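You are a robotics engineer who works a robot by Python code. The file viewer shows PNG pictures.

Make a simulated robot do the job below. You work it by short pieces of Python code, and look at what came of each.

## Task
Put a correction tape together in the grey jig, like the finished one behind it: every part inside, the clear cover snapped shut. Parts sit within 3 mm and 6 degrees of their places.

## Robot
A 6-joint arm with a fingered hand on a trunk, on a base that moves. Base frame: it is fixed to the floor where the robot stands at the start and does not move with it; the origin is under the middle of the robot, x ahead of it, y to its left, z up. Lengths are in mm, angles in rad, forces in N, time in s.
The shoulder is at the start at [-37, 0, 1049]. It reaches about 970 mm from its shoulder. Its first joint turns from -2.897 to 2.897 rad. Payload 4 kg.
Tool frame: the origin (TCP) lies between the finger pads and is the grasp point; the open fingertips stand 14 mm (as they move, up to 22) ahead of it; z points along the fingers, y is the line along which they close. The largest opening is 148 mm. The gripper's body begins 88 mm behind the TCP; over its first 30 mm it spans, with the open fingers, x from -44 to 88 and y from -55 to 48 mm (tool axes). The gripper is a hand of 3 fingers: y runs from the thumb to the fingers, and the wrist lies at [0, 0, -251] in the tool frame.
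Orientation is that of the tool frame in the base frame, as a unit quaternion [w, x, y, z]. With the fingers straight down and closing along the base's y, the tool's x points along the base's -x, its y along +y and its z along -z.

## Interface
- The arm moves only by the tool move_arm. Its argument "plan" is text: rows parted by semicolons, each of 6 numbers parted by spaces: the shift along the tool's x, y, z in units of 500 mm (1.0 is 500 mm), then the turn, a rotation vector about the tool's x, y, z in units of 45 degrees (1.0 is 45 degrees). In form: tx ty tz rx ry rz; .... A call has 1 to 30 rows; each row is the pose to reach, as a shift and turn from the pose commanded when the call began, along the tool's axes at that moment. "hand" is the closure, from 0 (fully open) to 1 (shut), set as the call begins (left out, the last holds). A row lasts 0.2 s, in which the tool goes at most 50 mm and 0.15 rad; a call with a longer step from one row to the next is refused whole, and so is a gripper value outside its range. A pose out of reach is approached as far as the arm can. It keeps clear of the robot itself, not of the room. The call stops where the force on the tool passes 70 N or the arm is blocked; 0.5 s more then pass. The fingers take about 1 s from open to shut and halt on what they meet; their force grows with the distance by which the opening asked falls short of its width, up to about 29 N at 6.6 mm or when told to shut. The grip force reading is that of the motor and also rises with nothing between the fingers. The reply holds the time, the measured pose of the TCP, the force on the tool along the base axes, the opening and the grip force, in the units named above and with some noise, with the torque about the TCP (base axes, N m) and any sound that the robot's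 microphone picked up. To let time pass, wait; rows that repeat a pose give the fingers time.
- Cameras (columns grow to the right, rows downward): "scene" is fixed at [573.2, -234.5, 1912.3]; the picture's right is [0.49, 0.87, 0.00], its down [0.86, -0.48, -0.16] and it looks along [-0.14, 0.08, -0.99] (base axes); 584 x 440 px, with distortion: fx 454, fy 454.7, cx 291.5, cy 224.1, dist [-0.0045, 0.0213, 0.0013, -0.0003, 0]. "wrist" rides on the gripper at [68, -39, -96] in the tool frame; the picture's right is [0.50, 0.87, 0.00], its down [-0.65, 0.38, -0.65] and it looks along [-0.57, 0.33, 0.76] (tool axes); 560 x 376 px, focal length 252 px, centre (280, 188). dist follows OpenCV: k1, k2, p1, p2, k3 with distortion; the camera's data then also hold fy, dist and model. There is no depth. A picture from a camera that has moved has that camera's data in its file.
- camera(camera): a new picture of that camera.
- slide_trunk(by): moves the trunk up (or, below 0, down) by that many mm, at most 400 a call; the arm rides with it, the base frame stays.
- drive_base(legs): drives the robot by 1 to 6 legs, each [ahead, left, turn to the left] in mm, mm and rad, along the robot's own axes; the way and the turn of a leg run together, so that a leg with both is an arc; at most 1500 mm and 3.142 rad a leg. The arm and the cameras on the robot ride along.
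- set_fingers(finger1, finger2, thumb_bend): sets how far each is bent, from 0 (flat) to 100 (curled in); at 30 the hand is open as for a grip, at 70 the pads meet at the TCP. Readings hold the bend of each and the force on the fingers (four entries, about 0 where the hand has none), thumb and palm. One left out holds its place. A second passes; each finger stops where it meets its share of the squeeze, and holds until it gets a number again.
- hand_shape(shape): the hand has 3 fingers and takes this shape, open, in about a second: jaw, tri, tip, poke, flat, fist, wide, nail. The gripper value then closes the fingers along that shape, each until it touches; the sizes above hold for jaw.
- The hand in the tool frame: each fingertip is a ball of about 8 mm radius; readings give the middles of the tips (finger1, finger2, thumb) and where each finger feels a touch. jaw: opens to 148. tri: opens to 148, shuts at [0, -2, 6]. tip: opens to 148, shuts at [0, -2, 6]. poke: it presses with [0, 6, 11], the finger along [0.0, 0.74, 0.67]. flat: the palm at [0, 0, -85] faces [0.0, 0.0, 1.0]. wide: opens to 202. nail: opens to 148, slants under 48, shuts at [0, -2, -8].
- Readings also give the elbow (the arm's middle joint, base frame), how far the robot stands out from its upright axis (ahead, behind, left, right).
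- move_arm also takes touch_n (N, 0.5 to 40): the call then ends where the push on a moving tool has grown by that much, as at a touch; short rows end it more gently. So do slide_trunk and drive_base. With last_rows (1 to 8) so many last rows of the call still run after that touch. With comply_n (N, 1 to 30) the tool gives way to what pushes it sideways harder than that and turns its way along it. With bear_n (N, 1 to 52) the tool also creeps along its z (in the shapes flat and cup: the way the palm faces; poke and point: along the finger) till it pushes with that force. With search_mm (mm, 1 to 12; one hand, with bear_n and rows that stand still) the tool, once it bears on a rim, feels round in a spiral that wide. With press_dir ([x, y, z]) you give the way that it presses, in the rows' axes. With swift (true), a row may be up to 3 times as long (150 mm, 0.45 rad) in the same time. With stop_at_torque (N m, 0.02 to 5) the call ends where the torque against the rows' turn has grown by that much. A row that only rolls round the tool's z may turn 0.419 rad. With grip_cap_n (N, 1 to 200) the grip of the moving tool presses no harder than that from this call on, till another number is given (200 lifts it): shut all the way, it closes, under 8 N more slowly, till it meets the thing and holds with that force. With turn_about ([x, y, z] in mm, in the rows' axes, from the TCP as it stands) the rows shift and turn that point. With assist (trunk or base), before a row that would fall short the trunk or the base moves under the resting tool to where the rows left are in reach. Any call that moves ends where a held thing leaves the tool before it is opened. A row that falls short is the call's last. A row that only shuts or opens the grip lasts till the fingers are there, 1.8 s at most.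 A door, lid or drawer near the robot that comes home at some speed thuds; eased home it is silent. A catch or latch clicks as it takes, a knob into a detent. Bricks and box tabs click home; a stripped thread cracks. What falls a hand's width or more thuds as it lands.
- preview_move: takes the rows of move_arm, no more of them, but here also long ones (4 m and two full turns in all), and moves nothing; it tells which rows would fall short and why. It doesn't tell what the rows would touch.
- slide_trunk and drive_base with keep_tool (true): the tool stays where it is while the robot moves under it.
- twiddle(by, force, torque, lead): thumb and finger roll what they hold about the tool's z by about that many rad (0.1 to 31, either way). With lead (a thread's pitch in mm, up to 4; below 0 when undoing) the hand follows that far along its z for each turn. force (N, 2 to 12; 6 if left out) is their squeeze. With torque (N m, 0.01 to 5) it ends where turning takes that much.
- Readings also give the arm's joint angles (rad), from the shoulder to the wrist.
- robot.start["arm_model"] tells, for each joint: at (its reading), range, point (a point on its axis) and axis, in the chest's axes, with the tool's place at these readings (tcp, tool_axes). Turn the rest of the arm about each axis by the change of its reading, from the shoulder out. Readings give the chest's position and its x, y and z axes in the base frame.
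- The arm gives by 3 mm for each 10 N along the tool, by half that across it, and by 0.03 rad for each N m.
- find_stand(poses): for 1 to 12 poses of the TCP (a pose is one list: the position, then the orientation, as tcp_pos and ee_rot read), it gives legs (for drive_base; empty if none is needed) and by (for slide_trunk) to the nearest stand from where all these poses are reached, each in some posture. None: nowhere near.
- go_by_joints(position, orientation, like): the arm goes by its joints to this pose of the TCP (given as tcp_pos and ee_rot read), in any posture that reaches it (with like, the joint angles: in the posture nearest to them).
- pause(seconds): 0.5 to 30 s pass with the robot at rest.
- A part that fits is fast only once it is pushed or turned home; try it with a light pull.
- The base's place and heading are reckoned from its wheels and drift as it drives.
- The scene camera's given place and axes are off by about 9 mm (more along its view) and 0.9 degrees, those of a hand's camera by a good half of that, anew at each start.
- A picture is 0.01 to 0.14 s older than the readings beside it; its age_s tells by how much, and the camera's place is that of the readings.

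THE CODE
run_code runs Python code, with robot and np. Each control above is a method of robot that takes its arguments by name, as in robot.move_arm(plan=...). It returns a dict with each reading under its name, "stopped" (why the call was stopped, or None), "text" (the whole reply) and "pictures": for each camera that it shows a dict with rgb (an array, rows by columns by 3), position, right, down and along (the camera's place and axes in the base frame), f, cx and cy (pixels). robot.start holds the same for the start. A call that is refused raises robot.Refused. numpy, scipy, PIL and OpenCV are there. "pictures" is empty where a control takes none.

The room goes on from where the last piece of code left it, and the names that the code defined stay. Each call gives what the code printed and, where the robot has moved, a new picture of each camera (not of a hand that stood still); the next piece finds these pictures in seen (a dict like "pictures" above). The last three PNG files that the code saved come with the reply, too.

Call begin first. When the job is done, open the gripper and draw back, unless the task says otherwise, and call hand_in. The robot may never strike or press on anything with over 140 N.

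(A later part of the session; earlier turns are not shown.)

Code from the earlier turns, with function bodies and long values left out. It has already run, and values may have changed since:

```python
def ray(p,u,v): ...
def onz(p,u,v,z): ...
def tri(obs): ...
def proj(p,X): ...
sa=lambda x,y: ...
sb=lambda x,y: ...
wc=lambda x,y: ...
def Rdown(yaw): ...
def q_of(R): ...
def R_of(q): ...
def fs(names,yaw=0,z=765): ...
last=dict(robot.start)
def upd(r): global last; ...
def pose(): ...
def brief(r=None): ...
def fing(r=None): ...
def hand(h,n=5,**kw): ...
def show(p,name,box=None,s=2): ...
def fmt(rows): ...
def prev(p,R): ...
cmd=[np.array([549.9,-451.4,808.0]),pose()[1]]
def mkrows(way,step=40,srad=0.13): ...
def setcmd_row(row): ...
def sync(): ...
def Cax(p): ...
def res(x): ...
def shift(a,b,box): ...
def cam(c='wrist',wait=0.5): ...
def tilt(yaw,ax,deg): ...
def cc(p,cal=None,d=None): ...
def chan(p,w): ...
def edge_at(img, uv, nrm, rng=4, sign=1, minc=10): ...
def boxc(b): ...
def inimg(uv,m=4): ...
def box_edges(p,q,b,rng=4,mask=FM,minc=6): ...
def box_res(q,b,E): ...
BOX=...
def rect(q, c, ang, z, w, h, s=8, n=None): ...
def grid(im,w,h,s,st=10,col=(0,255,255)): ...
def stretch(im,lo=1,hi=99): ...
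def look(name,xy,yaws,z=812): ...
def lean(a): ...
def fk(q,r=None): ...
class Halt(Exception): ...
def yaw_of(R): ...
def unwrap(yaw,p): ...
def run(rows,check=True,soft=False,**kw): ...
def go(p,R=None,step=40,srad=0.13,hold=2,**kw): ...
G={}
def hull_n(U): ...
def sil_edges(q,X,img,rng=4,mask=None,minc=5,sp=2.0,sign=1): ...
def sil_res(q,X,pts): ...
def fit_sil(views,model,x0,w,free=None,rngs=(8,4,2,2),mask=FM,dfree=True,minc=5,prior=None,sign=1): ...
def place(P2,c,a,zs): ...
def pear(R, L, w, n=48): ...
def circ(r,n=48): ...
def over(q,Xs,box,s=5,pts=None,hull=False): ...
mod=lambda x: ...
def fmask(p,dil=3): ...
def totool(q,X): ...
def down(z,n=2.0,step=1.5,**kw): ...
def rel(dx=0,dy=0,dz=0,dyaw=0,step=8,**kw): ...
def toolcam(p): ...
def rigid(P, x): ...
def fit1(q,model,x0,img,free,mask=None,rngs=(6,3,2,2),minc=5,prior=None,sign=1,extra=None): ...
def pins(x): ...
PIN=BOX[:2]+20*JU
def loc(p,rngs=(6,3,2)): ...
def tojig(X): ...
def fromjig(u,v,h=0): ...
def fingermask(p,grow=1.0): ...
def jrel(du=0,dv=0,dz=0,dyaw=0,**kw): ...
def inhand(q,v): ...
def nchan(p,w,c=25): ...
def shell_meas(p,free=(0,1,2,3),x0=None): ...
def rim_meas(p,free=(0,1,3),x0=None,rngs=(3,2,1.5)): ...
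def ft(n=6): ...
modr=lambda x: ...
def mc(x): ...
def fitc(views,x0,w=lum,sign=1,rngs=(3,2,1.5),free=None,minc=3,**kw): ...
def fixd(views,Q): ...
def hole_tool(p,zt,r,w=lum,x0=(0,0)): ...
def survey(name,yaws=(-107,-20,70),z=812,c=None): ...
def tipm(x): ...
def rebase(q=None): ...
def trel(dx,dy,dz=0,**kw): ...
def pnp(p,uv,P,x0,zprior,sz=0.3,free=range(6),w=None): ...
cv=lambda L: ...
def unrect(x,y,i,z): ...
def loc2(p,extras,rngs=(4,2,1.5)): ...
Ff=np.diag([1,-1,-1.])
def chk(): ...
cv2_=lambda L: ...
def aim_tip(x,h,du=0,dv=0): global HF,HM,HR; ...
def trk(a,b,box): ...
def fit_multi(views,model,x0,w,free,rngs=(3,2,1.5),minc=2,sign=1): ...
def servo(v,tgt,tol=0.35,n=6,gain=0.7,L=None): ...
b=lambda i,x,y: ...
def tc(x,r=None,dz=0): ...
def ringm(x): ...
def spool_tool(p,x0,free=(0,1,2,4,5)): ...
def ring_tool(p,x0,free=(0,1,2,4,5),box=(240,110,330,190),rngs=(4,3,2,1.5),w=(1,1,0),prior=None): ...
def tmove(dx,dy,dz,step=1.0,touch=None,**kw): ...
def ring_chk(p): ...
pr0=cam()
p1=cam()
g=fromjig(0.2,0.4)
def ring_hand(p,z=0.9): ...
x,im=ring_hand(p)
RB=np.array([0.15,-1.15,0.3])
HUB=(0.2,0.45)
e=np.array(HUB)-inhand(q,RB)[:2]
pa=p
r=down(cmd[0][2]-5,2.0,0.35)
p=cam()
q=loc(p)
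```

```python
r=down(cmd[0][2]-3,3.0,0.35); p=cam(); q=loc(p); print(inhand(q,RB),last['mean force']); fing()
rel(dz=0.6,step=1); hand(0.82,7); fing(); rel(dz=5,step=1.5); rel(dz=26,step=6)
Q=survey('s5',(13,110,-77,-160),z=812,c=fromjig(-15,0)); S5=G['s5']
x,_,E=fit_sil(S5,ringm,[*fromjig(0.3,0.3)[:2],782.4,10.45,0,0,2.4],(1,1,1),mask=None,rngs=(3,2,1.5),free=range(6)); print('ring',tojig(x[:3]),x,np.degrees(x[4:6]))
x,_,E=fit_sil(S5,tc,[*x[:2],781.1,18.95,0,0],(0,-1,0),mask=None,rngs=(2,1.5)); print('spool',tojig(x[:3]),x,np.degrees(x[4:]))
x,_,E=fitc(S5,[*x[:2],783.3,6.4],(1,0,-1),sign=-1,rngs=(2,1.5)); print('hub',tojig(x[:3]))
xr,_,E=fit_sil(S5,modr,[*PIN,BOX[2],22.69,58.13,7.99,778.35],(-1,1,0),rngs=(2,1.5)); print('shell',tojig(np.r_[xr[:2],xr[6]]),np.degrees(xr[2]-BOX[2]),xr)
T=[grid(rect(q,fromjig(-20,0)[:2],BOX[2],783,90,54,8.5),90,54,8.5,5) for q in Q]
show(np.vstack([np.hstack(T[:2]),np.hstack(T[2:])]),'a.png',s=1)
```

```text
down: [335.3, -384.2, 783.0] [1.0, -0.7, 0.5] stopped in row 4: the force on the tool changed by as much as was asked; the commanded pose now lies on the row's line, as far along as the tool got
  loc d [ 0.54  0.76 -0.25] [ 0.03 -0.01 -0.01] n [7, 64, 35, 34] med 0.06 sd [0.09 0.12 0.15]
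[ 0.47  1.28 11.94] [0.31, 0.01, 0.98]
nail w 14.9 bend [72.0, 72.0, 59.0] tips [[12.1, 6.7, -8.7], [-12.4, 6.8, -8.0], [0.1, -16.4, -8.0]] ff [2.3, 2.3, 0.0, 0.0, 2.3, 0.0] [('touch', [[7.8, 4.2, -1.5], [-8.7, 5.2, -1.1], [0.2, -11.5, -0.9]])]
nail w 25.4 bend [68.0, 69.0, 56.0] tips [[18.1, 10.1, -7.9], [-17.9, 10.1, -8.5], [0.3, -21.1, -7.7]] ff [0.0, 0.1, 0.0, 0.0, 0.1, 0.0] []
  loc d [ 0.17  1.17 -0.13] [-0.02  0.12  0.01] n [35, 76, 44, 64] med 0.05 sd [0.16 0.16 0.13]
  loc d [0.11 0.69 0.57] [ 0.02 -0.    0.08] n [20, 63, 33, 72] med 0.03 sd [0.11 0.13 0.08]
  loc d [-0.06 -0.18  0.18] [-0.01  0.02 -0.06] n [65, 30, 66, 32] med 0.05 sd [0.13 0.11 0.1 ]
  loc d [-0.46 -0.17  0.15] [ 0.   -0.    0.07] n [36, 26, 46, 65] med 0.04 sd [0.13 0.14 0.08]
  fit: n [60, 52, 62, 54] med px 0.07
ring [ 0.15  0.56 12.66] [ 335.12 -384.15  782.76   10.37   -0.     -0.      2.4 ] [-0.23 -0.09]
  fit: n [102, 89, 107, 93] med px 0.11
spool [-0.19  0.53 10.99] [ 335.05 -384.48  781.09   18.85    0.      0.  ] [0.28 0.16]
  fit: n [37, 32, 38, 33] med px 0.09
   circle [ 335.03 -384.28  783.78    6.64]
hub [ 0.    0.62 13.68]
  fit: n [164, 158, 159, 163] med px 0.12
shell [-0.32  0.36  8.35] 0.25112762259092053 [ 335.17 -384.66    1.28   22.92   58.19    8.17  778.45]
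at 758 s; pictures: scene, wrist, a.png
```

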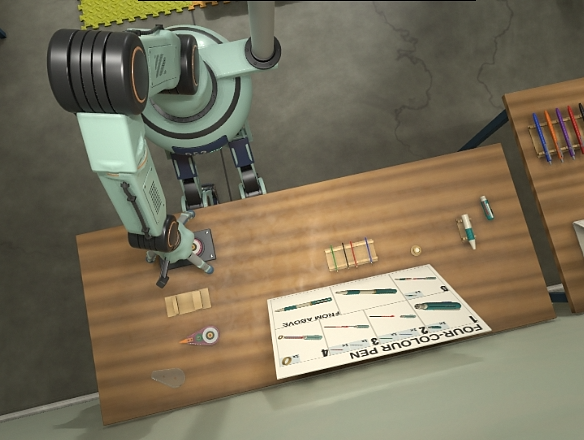

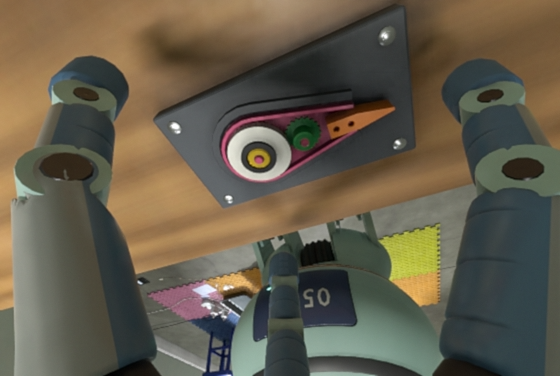

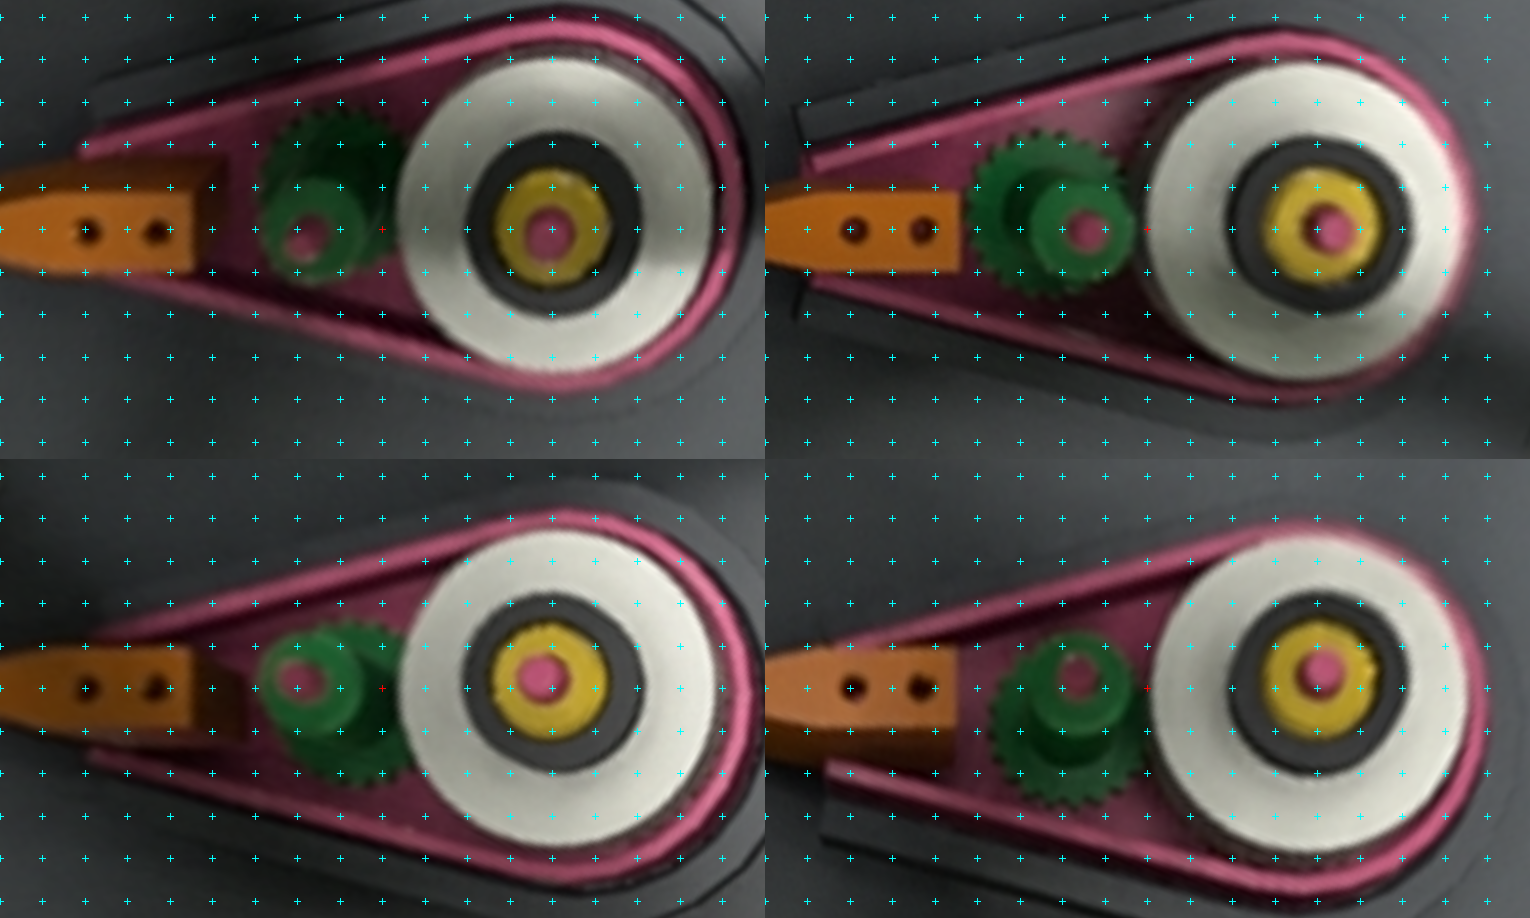

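```python
rebase(Q[-1]); go([400,-450,835],-100); go([520,-555,825],-20)
G['cover']=[]
for xy,yaw in (((535,-560),43),((545,-545),-17),((530,-575),90)):
    go([*xy,805],yaw,step=20); p=cam(); G['cover'].append(p); print(tojig(cc(p)['T']),last['joint angles'])
CV=G['cover']
show(CV[0],'a.png',(130,60,440,300),4.5); show(CV[1],'b.png',(130,60,440,300),4.5); show(CV[2],'c.png',(130,60,440,300),4.5)
```

```text
[-108.61 -241.38   35.6 ] [0.304, 0.73, 0.0, 1.372, 0.072, 0.862, -1.393]
[ -92.48 -247.62   36.99] [0.272, 0.73, 0.0, 1.37, 0.061, 0.864, -0.307]
[-126.21 -242.03   36.13] [0.328, 0.744, 0.0, 1.346, 0.073, 0.88, -2.239]
at 772 s; pictures: scene, wrist, a.png, b.png, c.png
```

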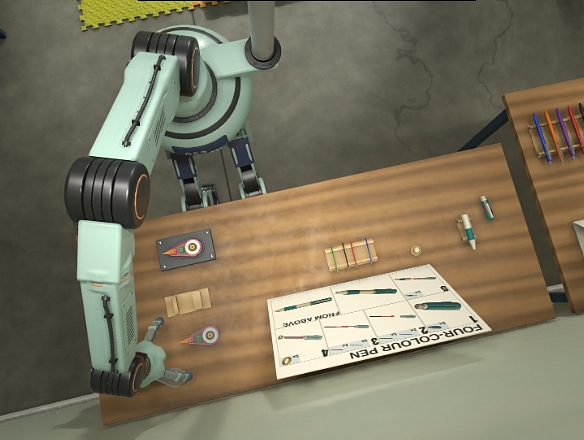

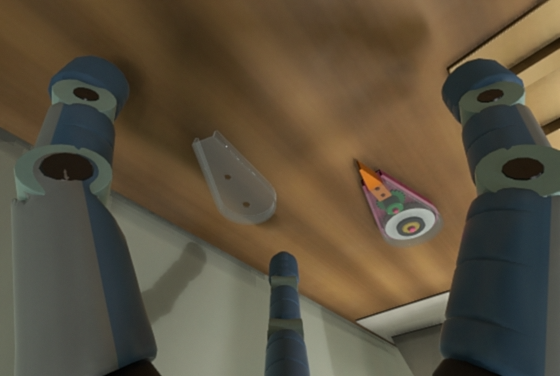

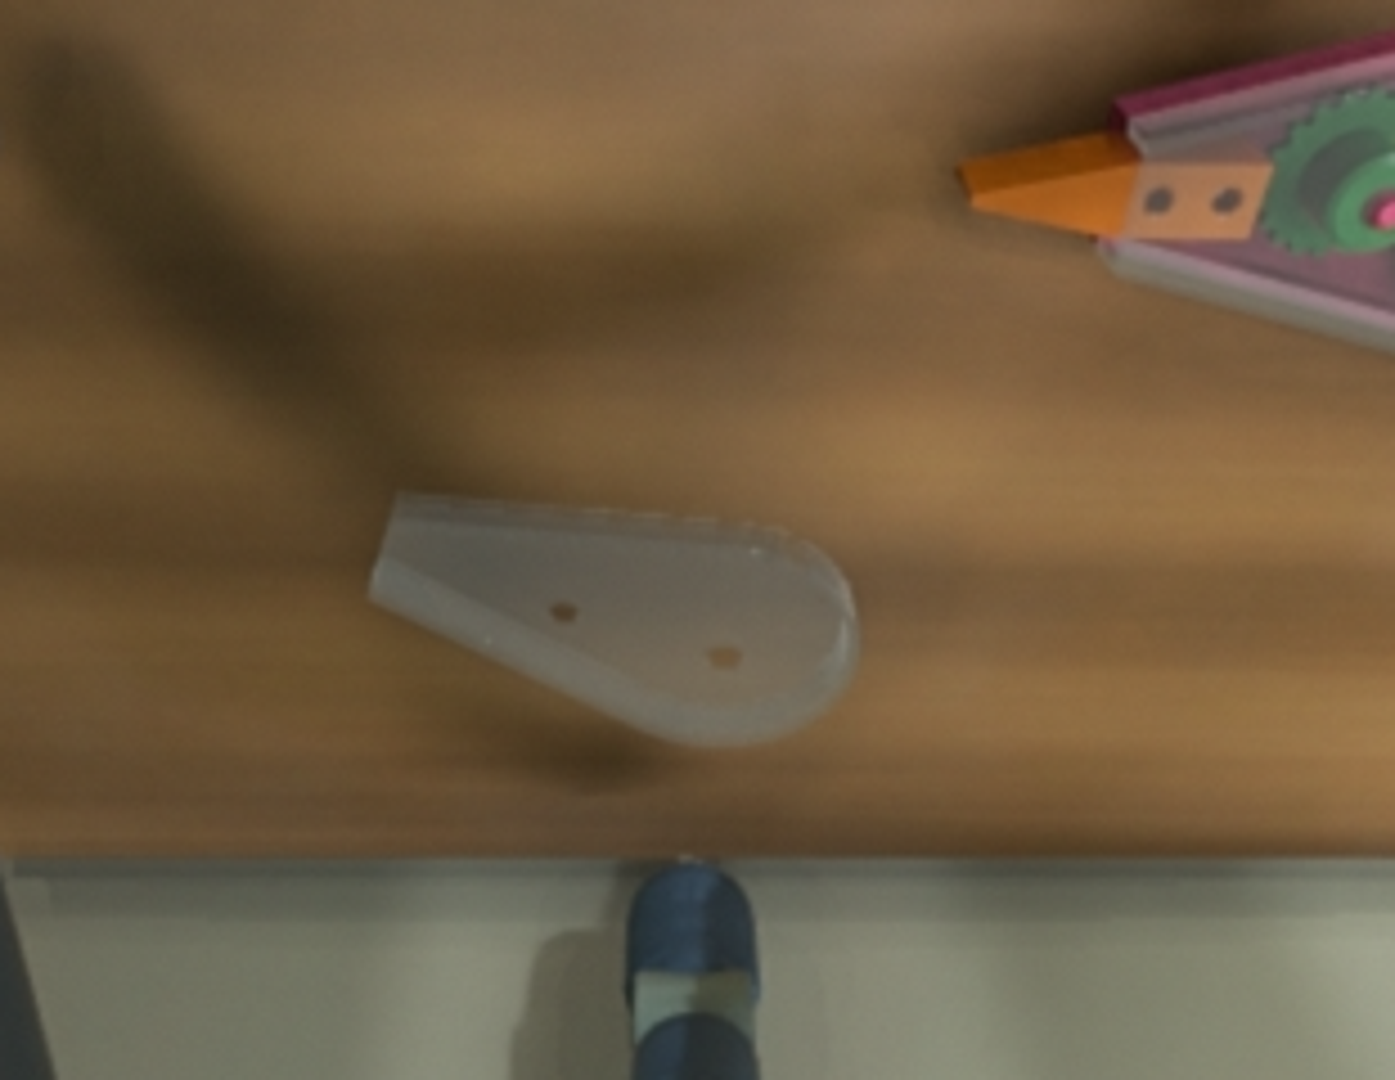

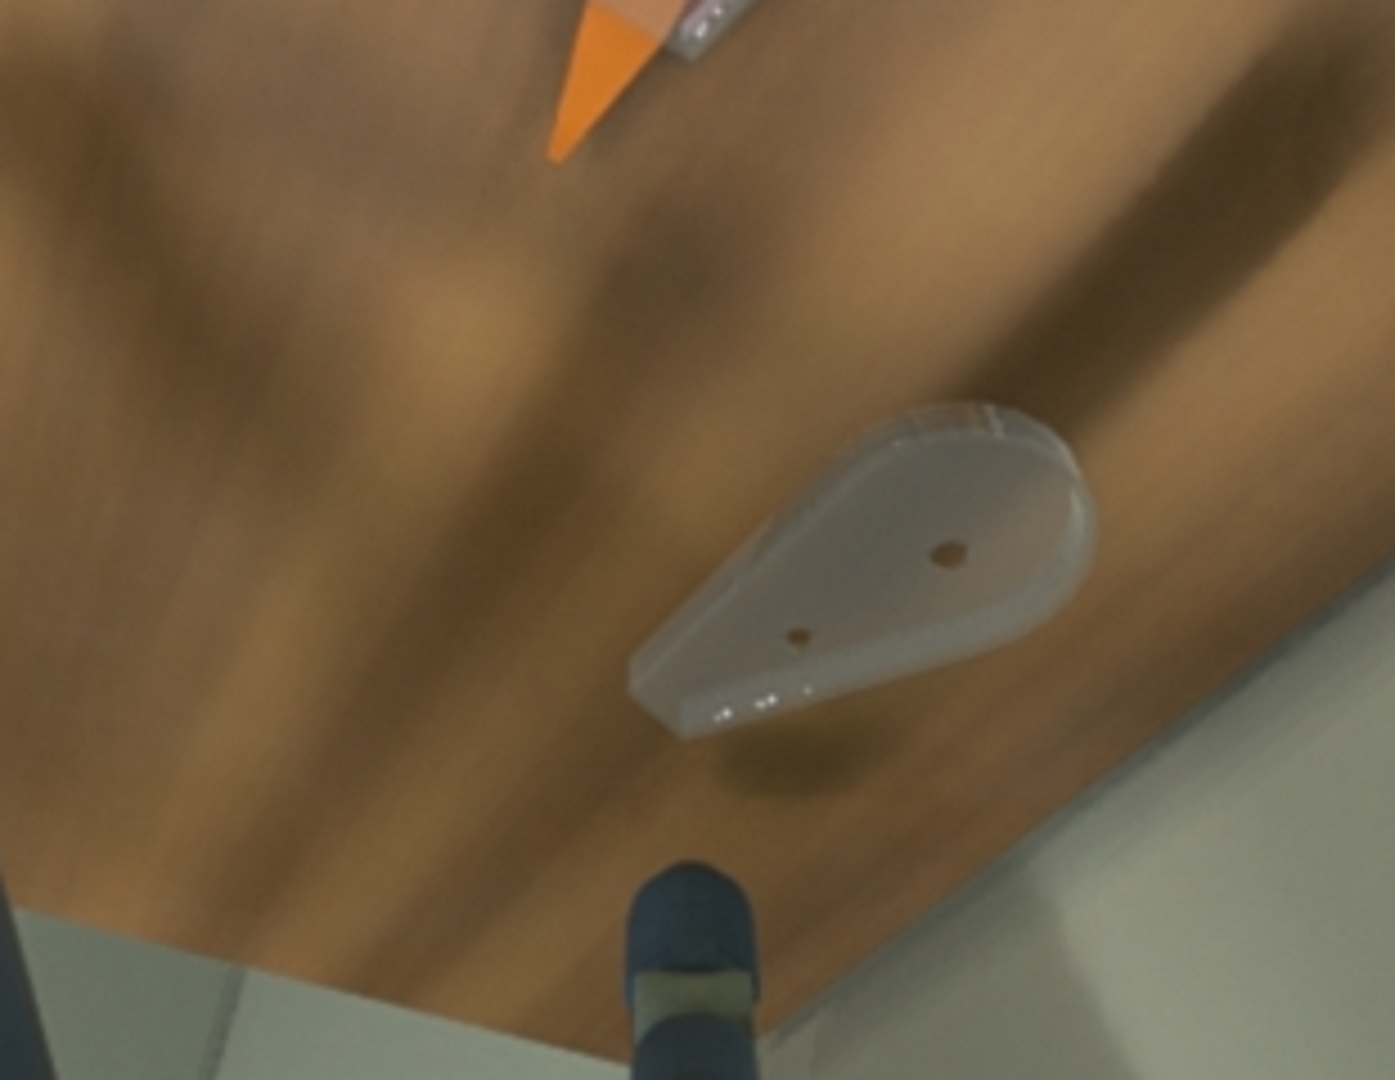

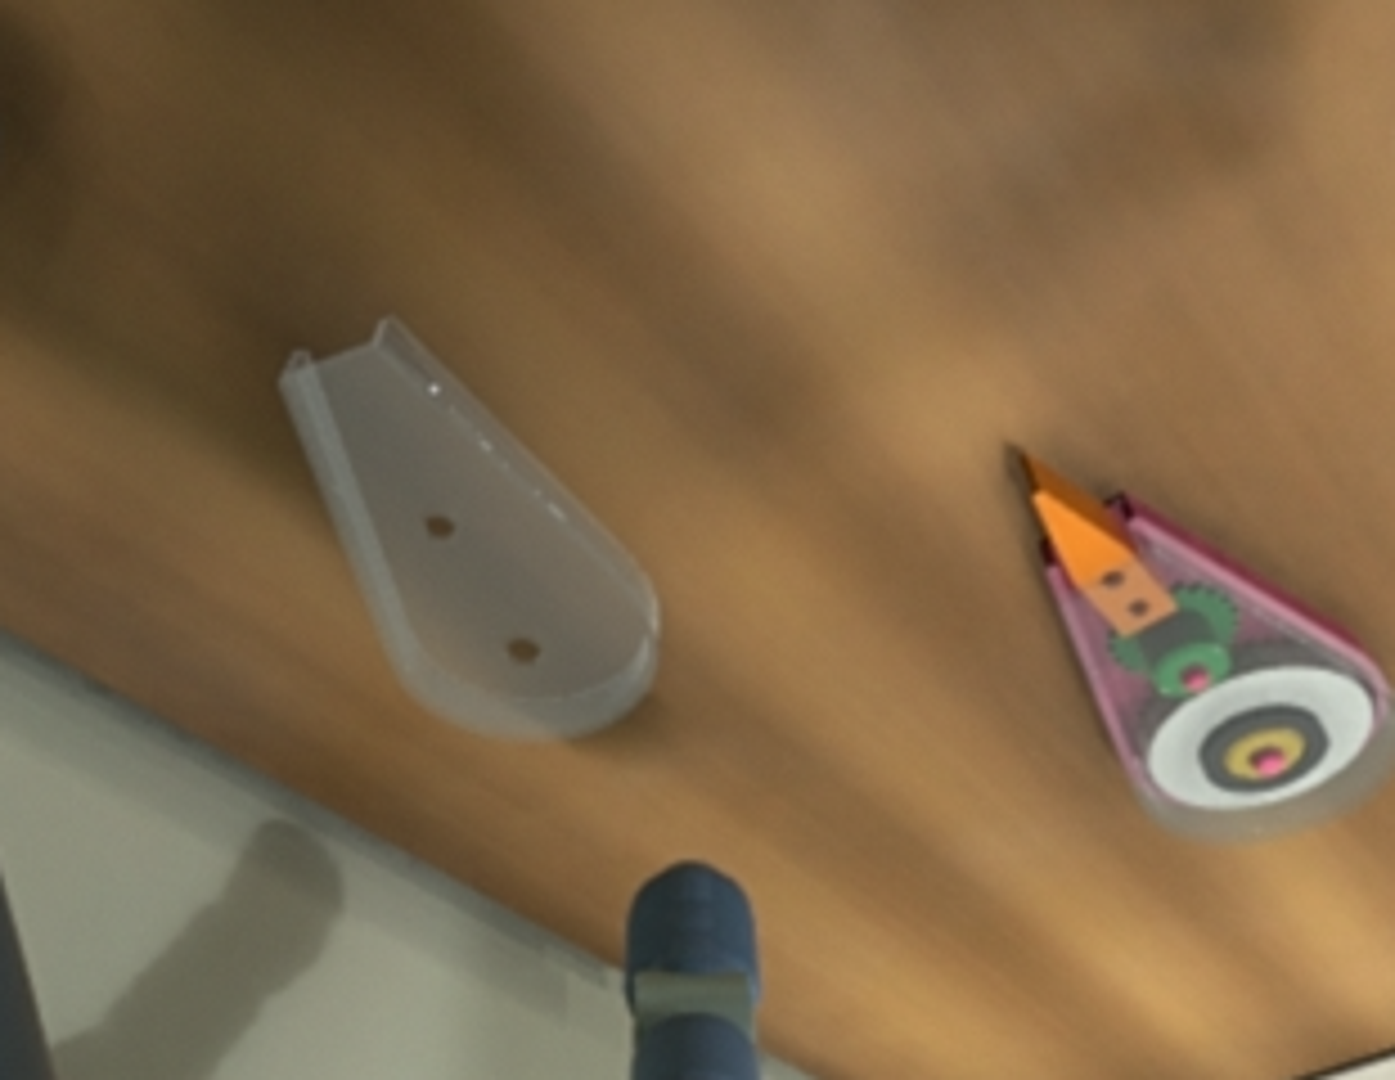

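```python
Q=[cc(p) for p in CV]
b=lambda i,x,y:(Q[i],130+x/4.5-.5,60+y/4.5-.5)
hb_,e=tri([b(0,724,657),b(1,948,554),b(2,523,650)]); print(hb_,e)
hs_,e=tri([b(0,563,611),b(1,798,636),b(2,439,526)]); print(hs_,e,np.linalg.norm((hb_-hs_)[:2]))
ca=np.arctan2(*(hb_-hs_)[1::-1])
xc,Q,E=fit_sil(CV,mod,[*hb_[:2],ca,22.6,57.8,8,759.7,766],(1,0,-1),rngs=(4,2,2),minc=3); print(xc,np.degrees(xc[2]),tojig(np.r_[xc[:2],0]))
print('table far edge v:',[tojig(onz(*b(i,x,y),759.7))[:2] for i,x,y in((0,200,857),(0,1200,853),(1,1395,555),(1,800,1010),(2,0,632),(2,600,960))])
T=[grid(rect(q,xc[:2]-20*np.array([np.cos(xc[2]),np.sin(xc[2])]),xc[2],xc[7],100,56,7),100,56,7,10) for q in Q]
show(np.vstack([np.hstack(T[:2]),np.hstack([T[2],T[2]*0])]),'a.png',s=1)
# knuckle reach in tip shape at 0.6 (thumb, joint disc at px 97,168; disc lies about 9 mm off the finger's plane)
qq=toolcam(CV[0])
for uv in((97,168),(190,139)):
    o,d=ray(qq,*uv); t=(9-o[0])/d[0]; print('thumb joint',o+t*d)
print(prev([xc[0],xc[1],772],np.degrees(xc[2])-180))
```

```text
[ 592.95 -570.67  766.43] [1.1, 0.6, 0.6]
[ 575.6  -592.98  766.34] [1.2, 0.6, 0.6] 28.263380378303932
  fit: n [136, 136, 130] med px 0.17
[ 593.   -571.      0.91   22.67   58.64    8.15  759.11  766.99] 52.26396746901188 [-103.89 -300.42 -770.1 ]
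table far edge v: [array([-211.76, -367.48]), array([  -0.54, -365.99]), array([ -71.22, -368.99]), array([-243.1 , -368.77]), array([-163.53, -369.25]), array([ -18.87, -367.92])]
thumb joint [ 9.   61.55 43.96]
thumb joint [ 9.   45.64 15.87]
would fall short: row 4, 5, 6, 7, 8, 9 (row 4: joint 6 at its end (1 is at the shoulder); short by 7.0 mm and 0.297 rad; another posture of the arm reaches the last pose; with assist the robot looks for a place from which the rows are in reach)
fingertips at the last pose, as now bent (base frame): [[625.0, -645.0, 768.0], [513.0, -559.0, 767.0], [644.0, -505.0, 768.0]]
at 772 s; pictures: scene, wrist, a.png
```

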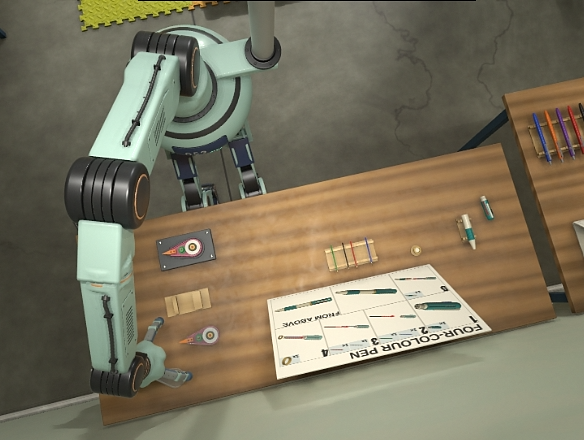

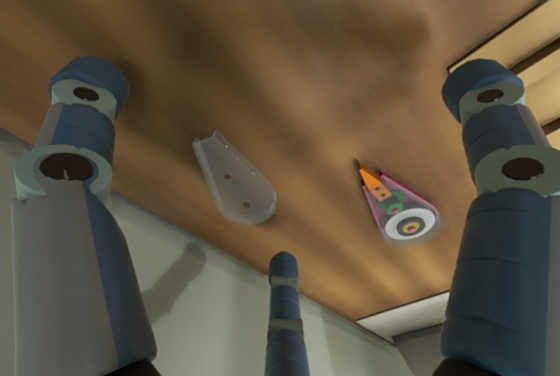

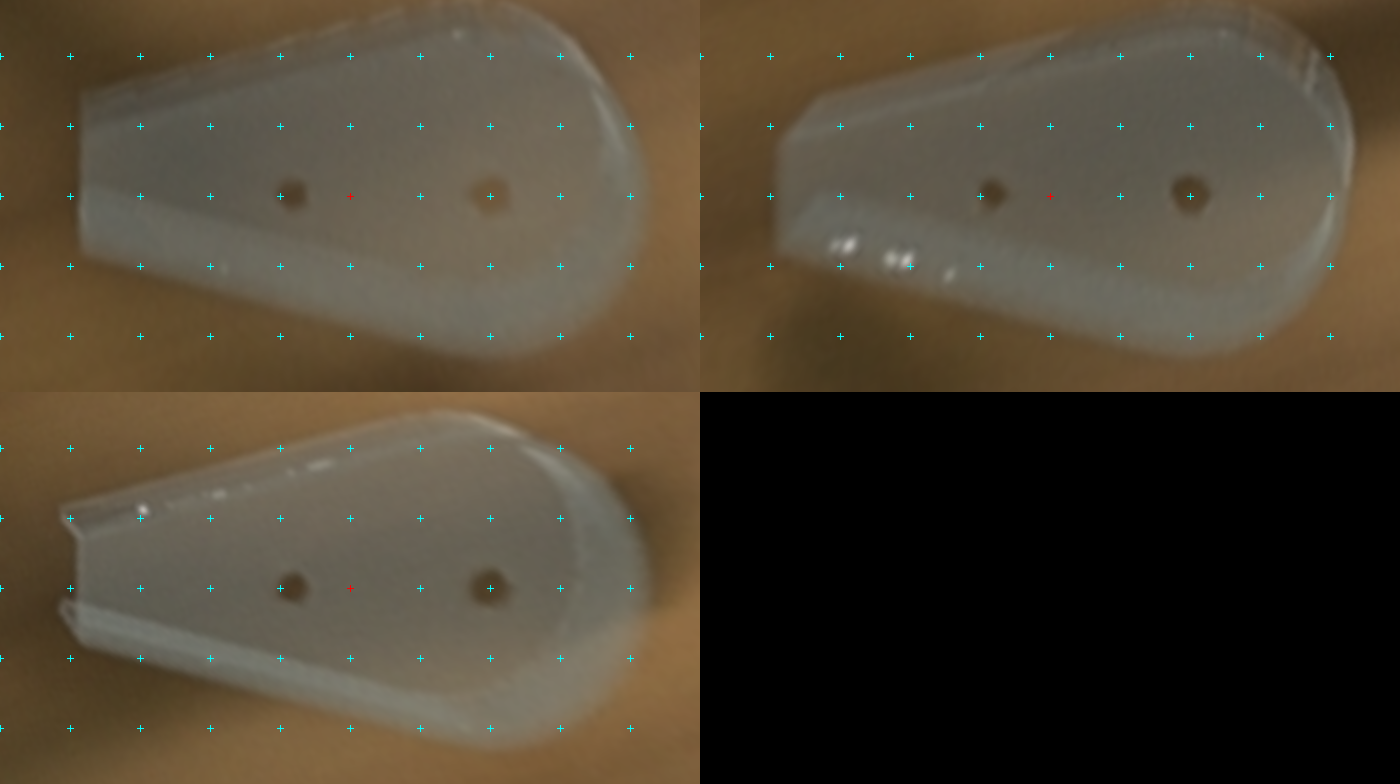

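```python
rebase(Q[-1]); cy_=np.degrees(xc[2])-60; cu=np.array([np.cos(xc[2]),np.sin(xc[2])]); cxy=xc[:2]-1.0*cu
go([535,-560,805],cy_); upd(robot.hand_shape(shape='tip')); hand(0.6,6); fing()
print(prev([*cxy,774],cy_))
go([570,-566,795],cy_,step=10)
r=run(mkrows([(np.r_[cxy,790],Rdown(cy_))],2.0),soft=True,touch_n=4); print(r['stopped'])
p=cam(); q=cc(p); print(q['T']-cmd[0],last['mean force'],last['joint angles'])
COVER=place(pear(22.65,58.3,8.1),np.zeros(2),0,[0,7.1])
def cov_holes(x): return [rigid(np.c_[circ(r,24)+[a,0],np.full(24,6.5)],x) for a,r in((0,2.7),(-28,2.1))]
x,E=fit1(q,lambda x:rigid(COVER,x),[*xc[:2],759.7,xc[2],0,0],chan(p,(1,0,-1)),[0,1,3],fmask(p,4),rngs=(4,2,2),minc=2); print(x,np.degrees(x[3]),totool(q,x[:3])); XC=x
show(over(q,[rigid(COVER,x)]+cov_holes(x),(170,80,400,240),6,E,True),'a.png',s=1)
```

```text
tip w 58.9 bend [54.0, 54.0, 54.0] tips [[32.2, 19.2, 6.3], [-33.0, 19.5, 6.9], [0.7, -38.8, 5.8]] ff [0.1, 0.0, 0.0, 0.1, 0.0, 0.0] []
every row is in reach
fingertips at the last pose, as now bent (base frame): [[616.0, -541.0, 768.0], [607.0, -605.0, 768.0], [555.0, -565.0, 768.0]]
None
[-0.05  1.59  1.36] [-0.17, -0.18, -0.13] [0.267, 0.899, 0.0, 1.065, 0.058, 0.998, -0.457]
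  fit1: n [188] med px 0.31 sd [0.051, 0.039, 0.002]
[ 592.63 -570.8   759.7     0.93    0.      0.  ] 53.21903193351156 [[-0.5   0.15 31.66]]
at 784 s; pictures: scene, wrist, a.png
```

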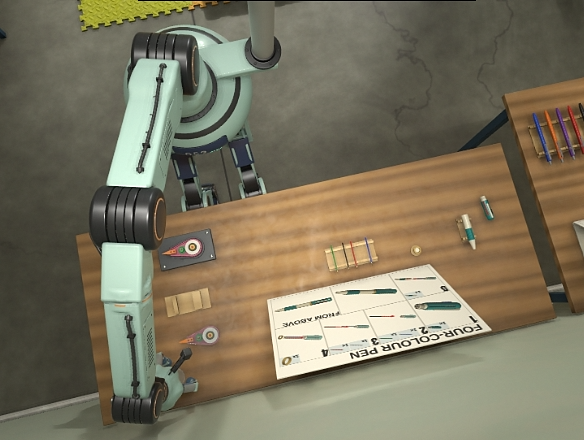

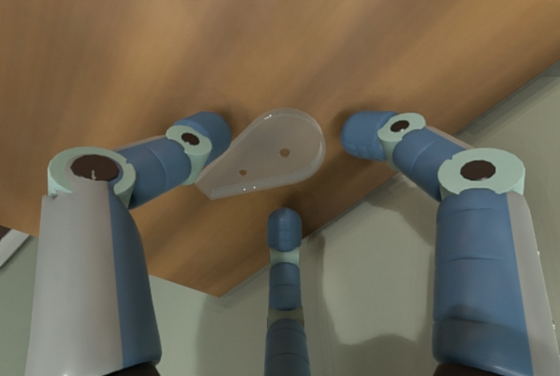

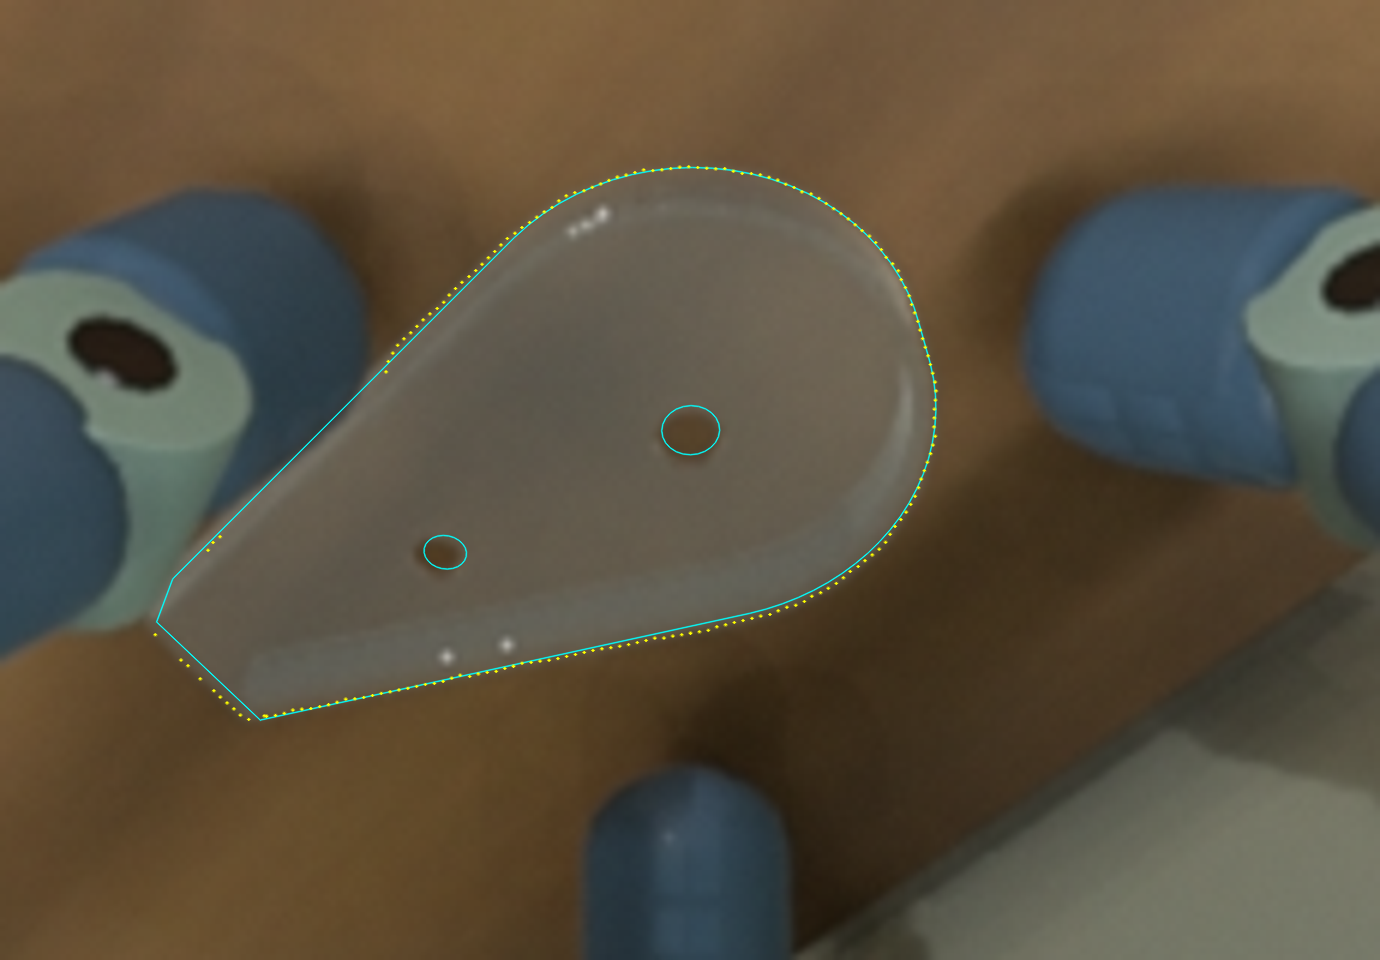

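```python
import inspect
print(cmd, cxy, cy_)
p=cam()
from PIL import Image
Image.fromarray(p['rgb']).resize((1120,752),Image.LANCZOS).save('a.png')
brief()
```

```text
[array([ 592.38, -571.79,  790.  ]), array([[ 0.13,  0.99,  0.  ],
       [ 0.99, -0.13,  0.  ],
       [-0.  , -0.  , -1.  ]])] [ 592.38 -571.79] -7.736032530988119
t 784.9 pos [592.4, -570.2, 790.9] yaw -7.5 z [0.007, -0.002, -1.0] F [0.5, 0.1, 0.4] w 58.9 gf 0.1 stop None snd []
at 785 s; pictures: scene, wrist, a.png
```

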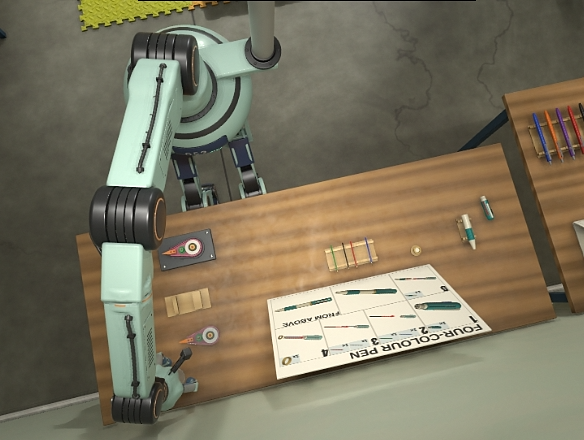

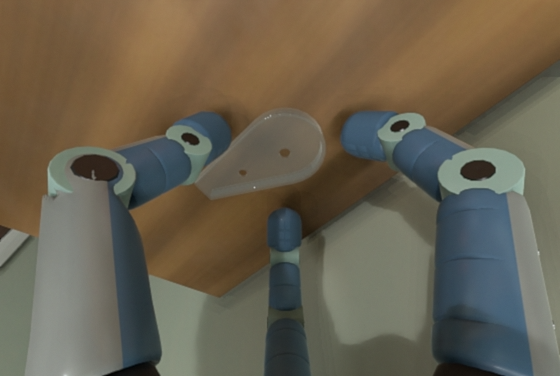

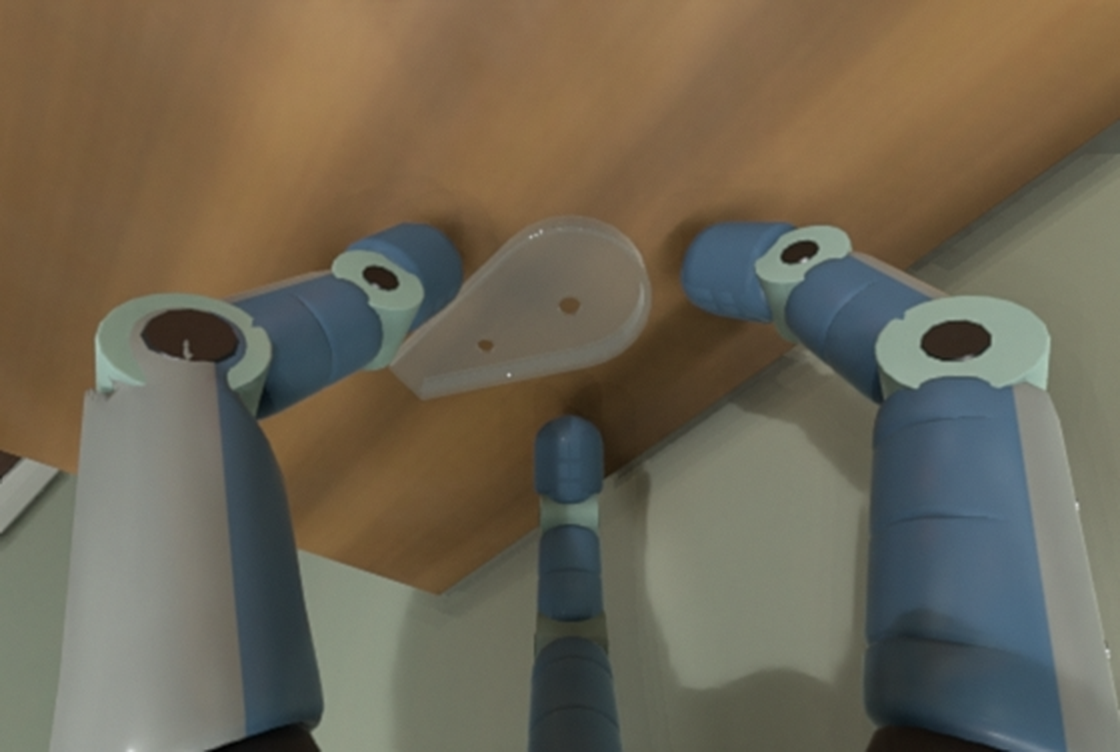

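```python
print(COVER.shape, COVER.min(0), COVER.max(0))
rel(dz=-9,step=3); p=cam(); brief(); fing()
show(p,'a.png',(150,70,410,270),4)
```

```text
(100, 3) [-58.3  -22.65   0.  ] [22.63 22.65  7.1 ]
t 786.5 pos [592.5, -568.9, 781.2] yaw -7.5 z [0.007, -0.002, -1.0] F [-0.5, 0.0, -0.1] w 58.9 gf 0.1 stop None snd []
tip w 58.9 bend [54.0, 54.0, 54.0] tips [[32.2, 19.2, 6.3], [-33.0, 19.5, 6.9], [0.7, -38.8, 5.8]] ff [0.0, 0.1, 0.0, 0.1, 0.0, 0.0] []
at 787 s; pictures: scene, wrist, a.png
```

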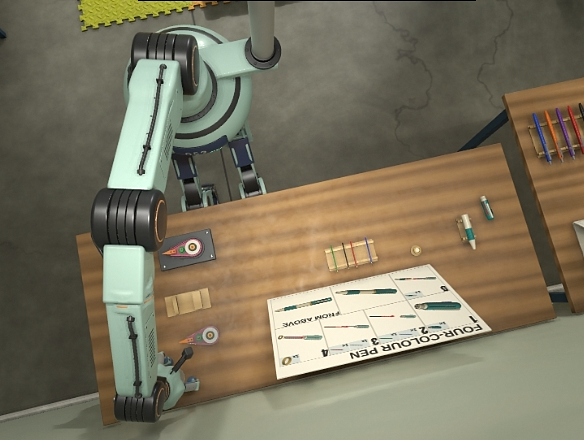

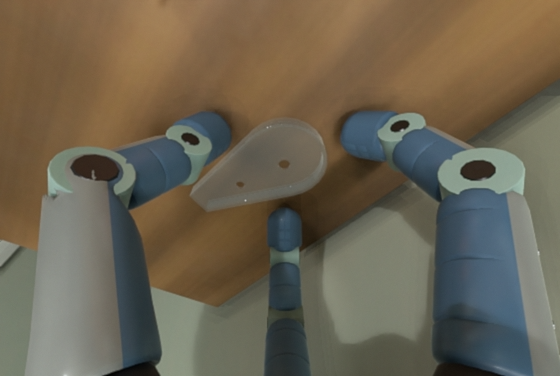

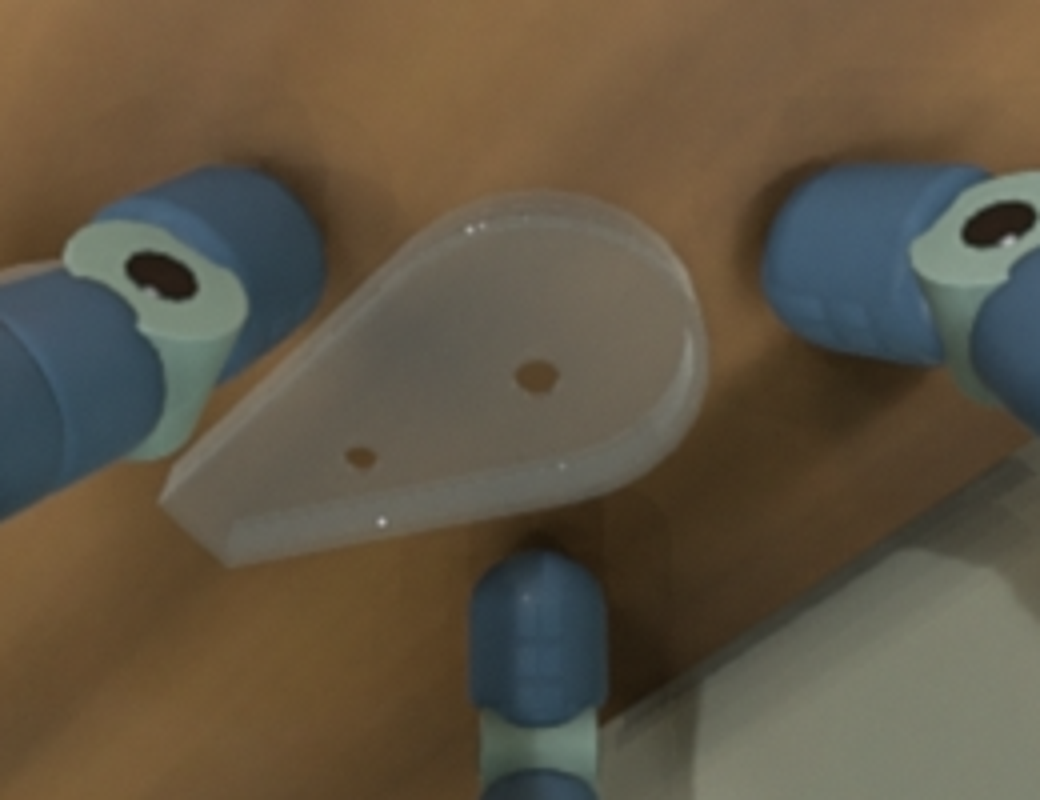

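```python
def covfit(p,x0,free=(0,1,2,3),name='a.png',w=(1,0,-1)):
    q=toolcam(p); m=fmask(p,3)
    img=chan(p,w)
    model=lambda x:[rigid(COVER,x)]+cov_holes(x)
    x,E=fit1(q,model,x0,[img,-img,-img],free,mask=[m,None,None],minc=3,sign=1)
    Image.fromarray(over(q,cov_holes(x)+[hull3(q,rigid(COVER,x))],(150,70,410,270),4,E[:,-2:] if False else None)).save(name)
    print('cover in tool: xy',x[0],-x[1],'rim z',-x[2],'yaw',-np.degrees(x[3]),'tilt',np.degrees(x[4:6]))
    return x
def hull3(q,X):
    from scipy.spatial import ConvexHull
    U=proj(q,X); return X[ConvexHull(U).vertices]
xt=covfit(p,[-2,0,-21.6,np.radians(-30),0,0])
```

```text
  fit1: n [241, 20, 14] med px 0.21 sd [0.056, 0.046, 0.092, 0.002]
cover in tool: xy -0.9149253554571013 -0.4837504010826363 rim z 19.99722605817368 yaw 29.975023053319887 tilt [0. 0.]
at 787 s; pictures: a.png
```

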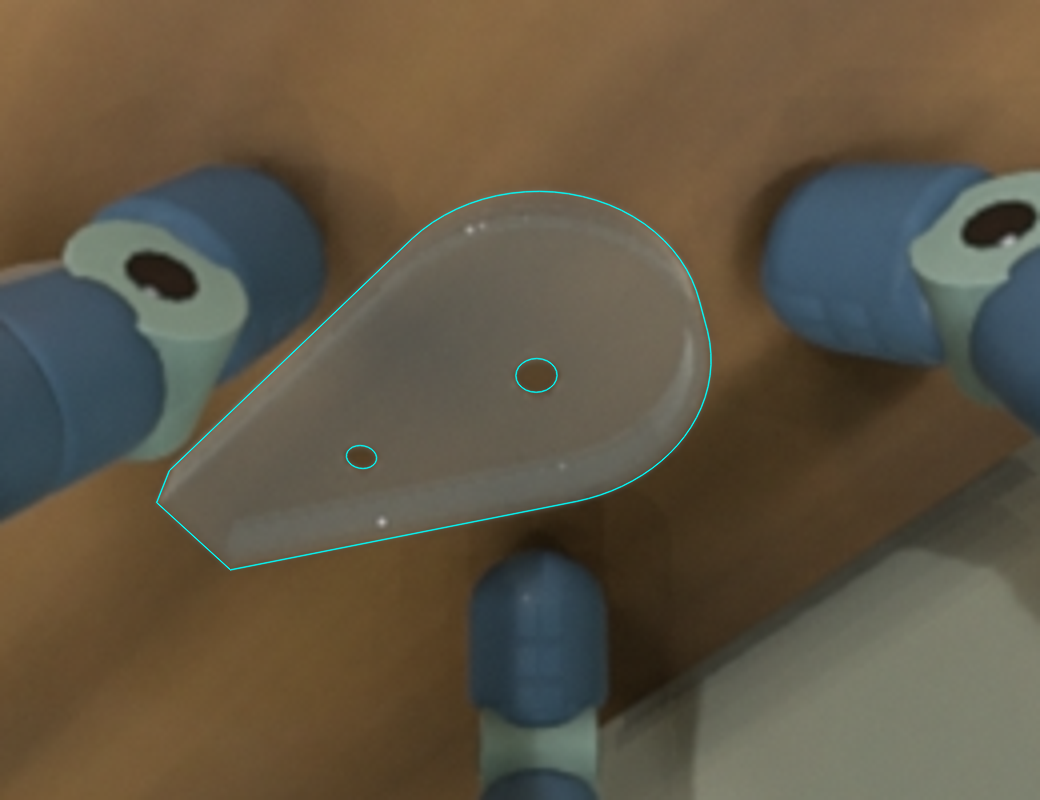

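```python
r=down(770,2.0,0.6); fing()
rel(dz=0.5); p=cam(); brief(); fing(); xt=covfit(p,[-1,0.5,-14.5,np.radians(-30),0,0])
```

```text
down: [593.2, -570.3, 776.0] [-0.4, -0.4, 1.3] stopped in row 12: the force on the tool changed by as much as was asked; the commanded pose now lies on the row's line, as far along as the tool got
tip w 59.0 bend [54.0, 54.0, 54.0] tips [[32.2, 19.2, 6.3], [-33.0, 19.5, 6.9], [0.7, -38.8, 5.8]] ff [0.3, 0.0, 0.1, 0.0, 0.0, 0.0] [('touch', [[34.7, 14.8, 14.3], None, None])]
t 790.7 pos [593.2, -570.3, 776.0] yaw -7.5 z [0.007, -0.002, -1.0] F [0.0, -0.5, 0.4] w 59.0 gf 0.1 stop None snd []
tip w 59.0 bend [54.0, 54.0, 54.0] tips [[32.2, 19.2, 6.3], [-33.0, 19.5, 6.9], [0.7, -38.8, 5.8]] ff [0.2, 0.1, 0.0, 0.0, 0.0, 0.0] []
  fit1: n [247, 21, 15] med px 0.18 sd [0.052, 0.041, 0.08, 0.001]
cover in tool: xy 0.09509417553361858 -0.2985517027849485 rim z 14.348933830976645 yaw 30.241270628550872 tilt [0. 0.]
at 791 s; pictures: scene, wrist, a.png
```

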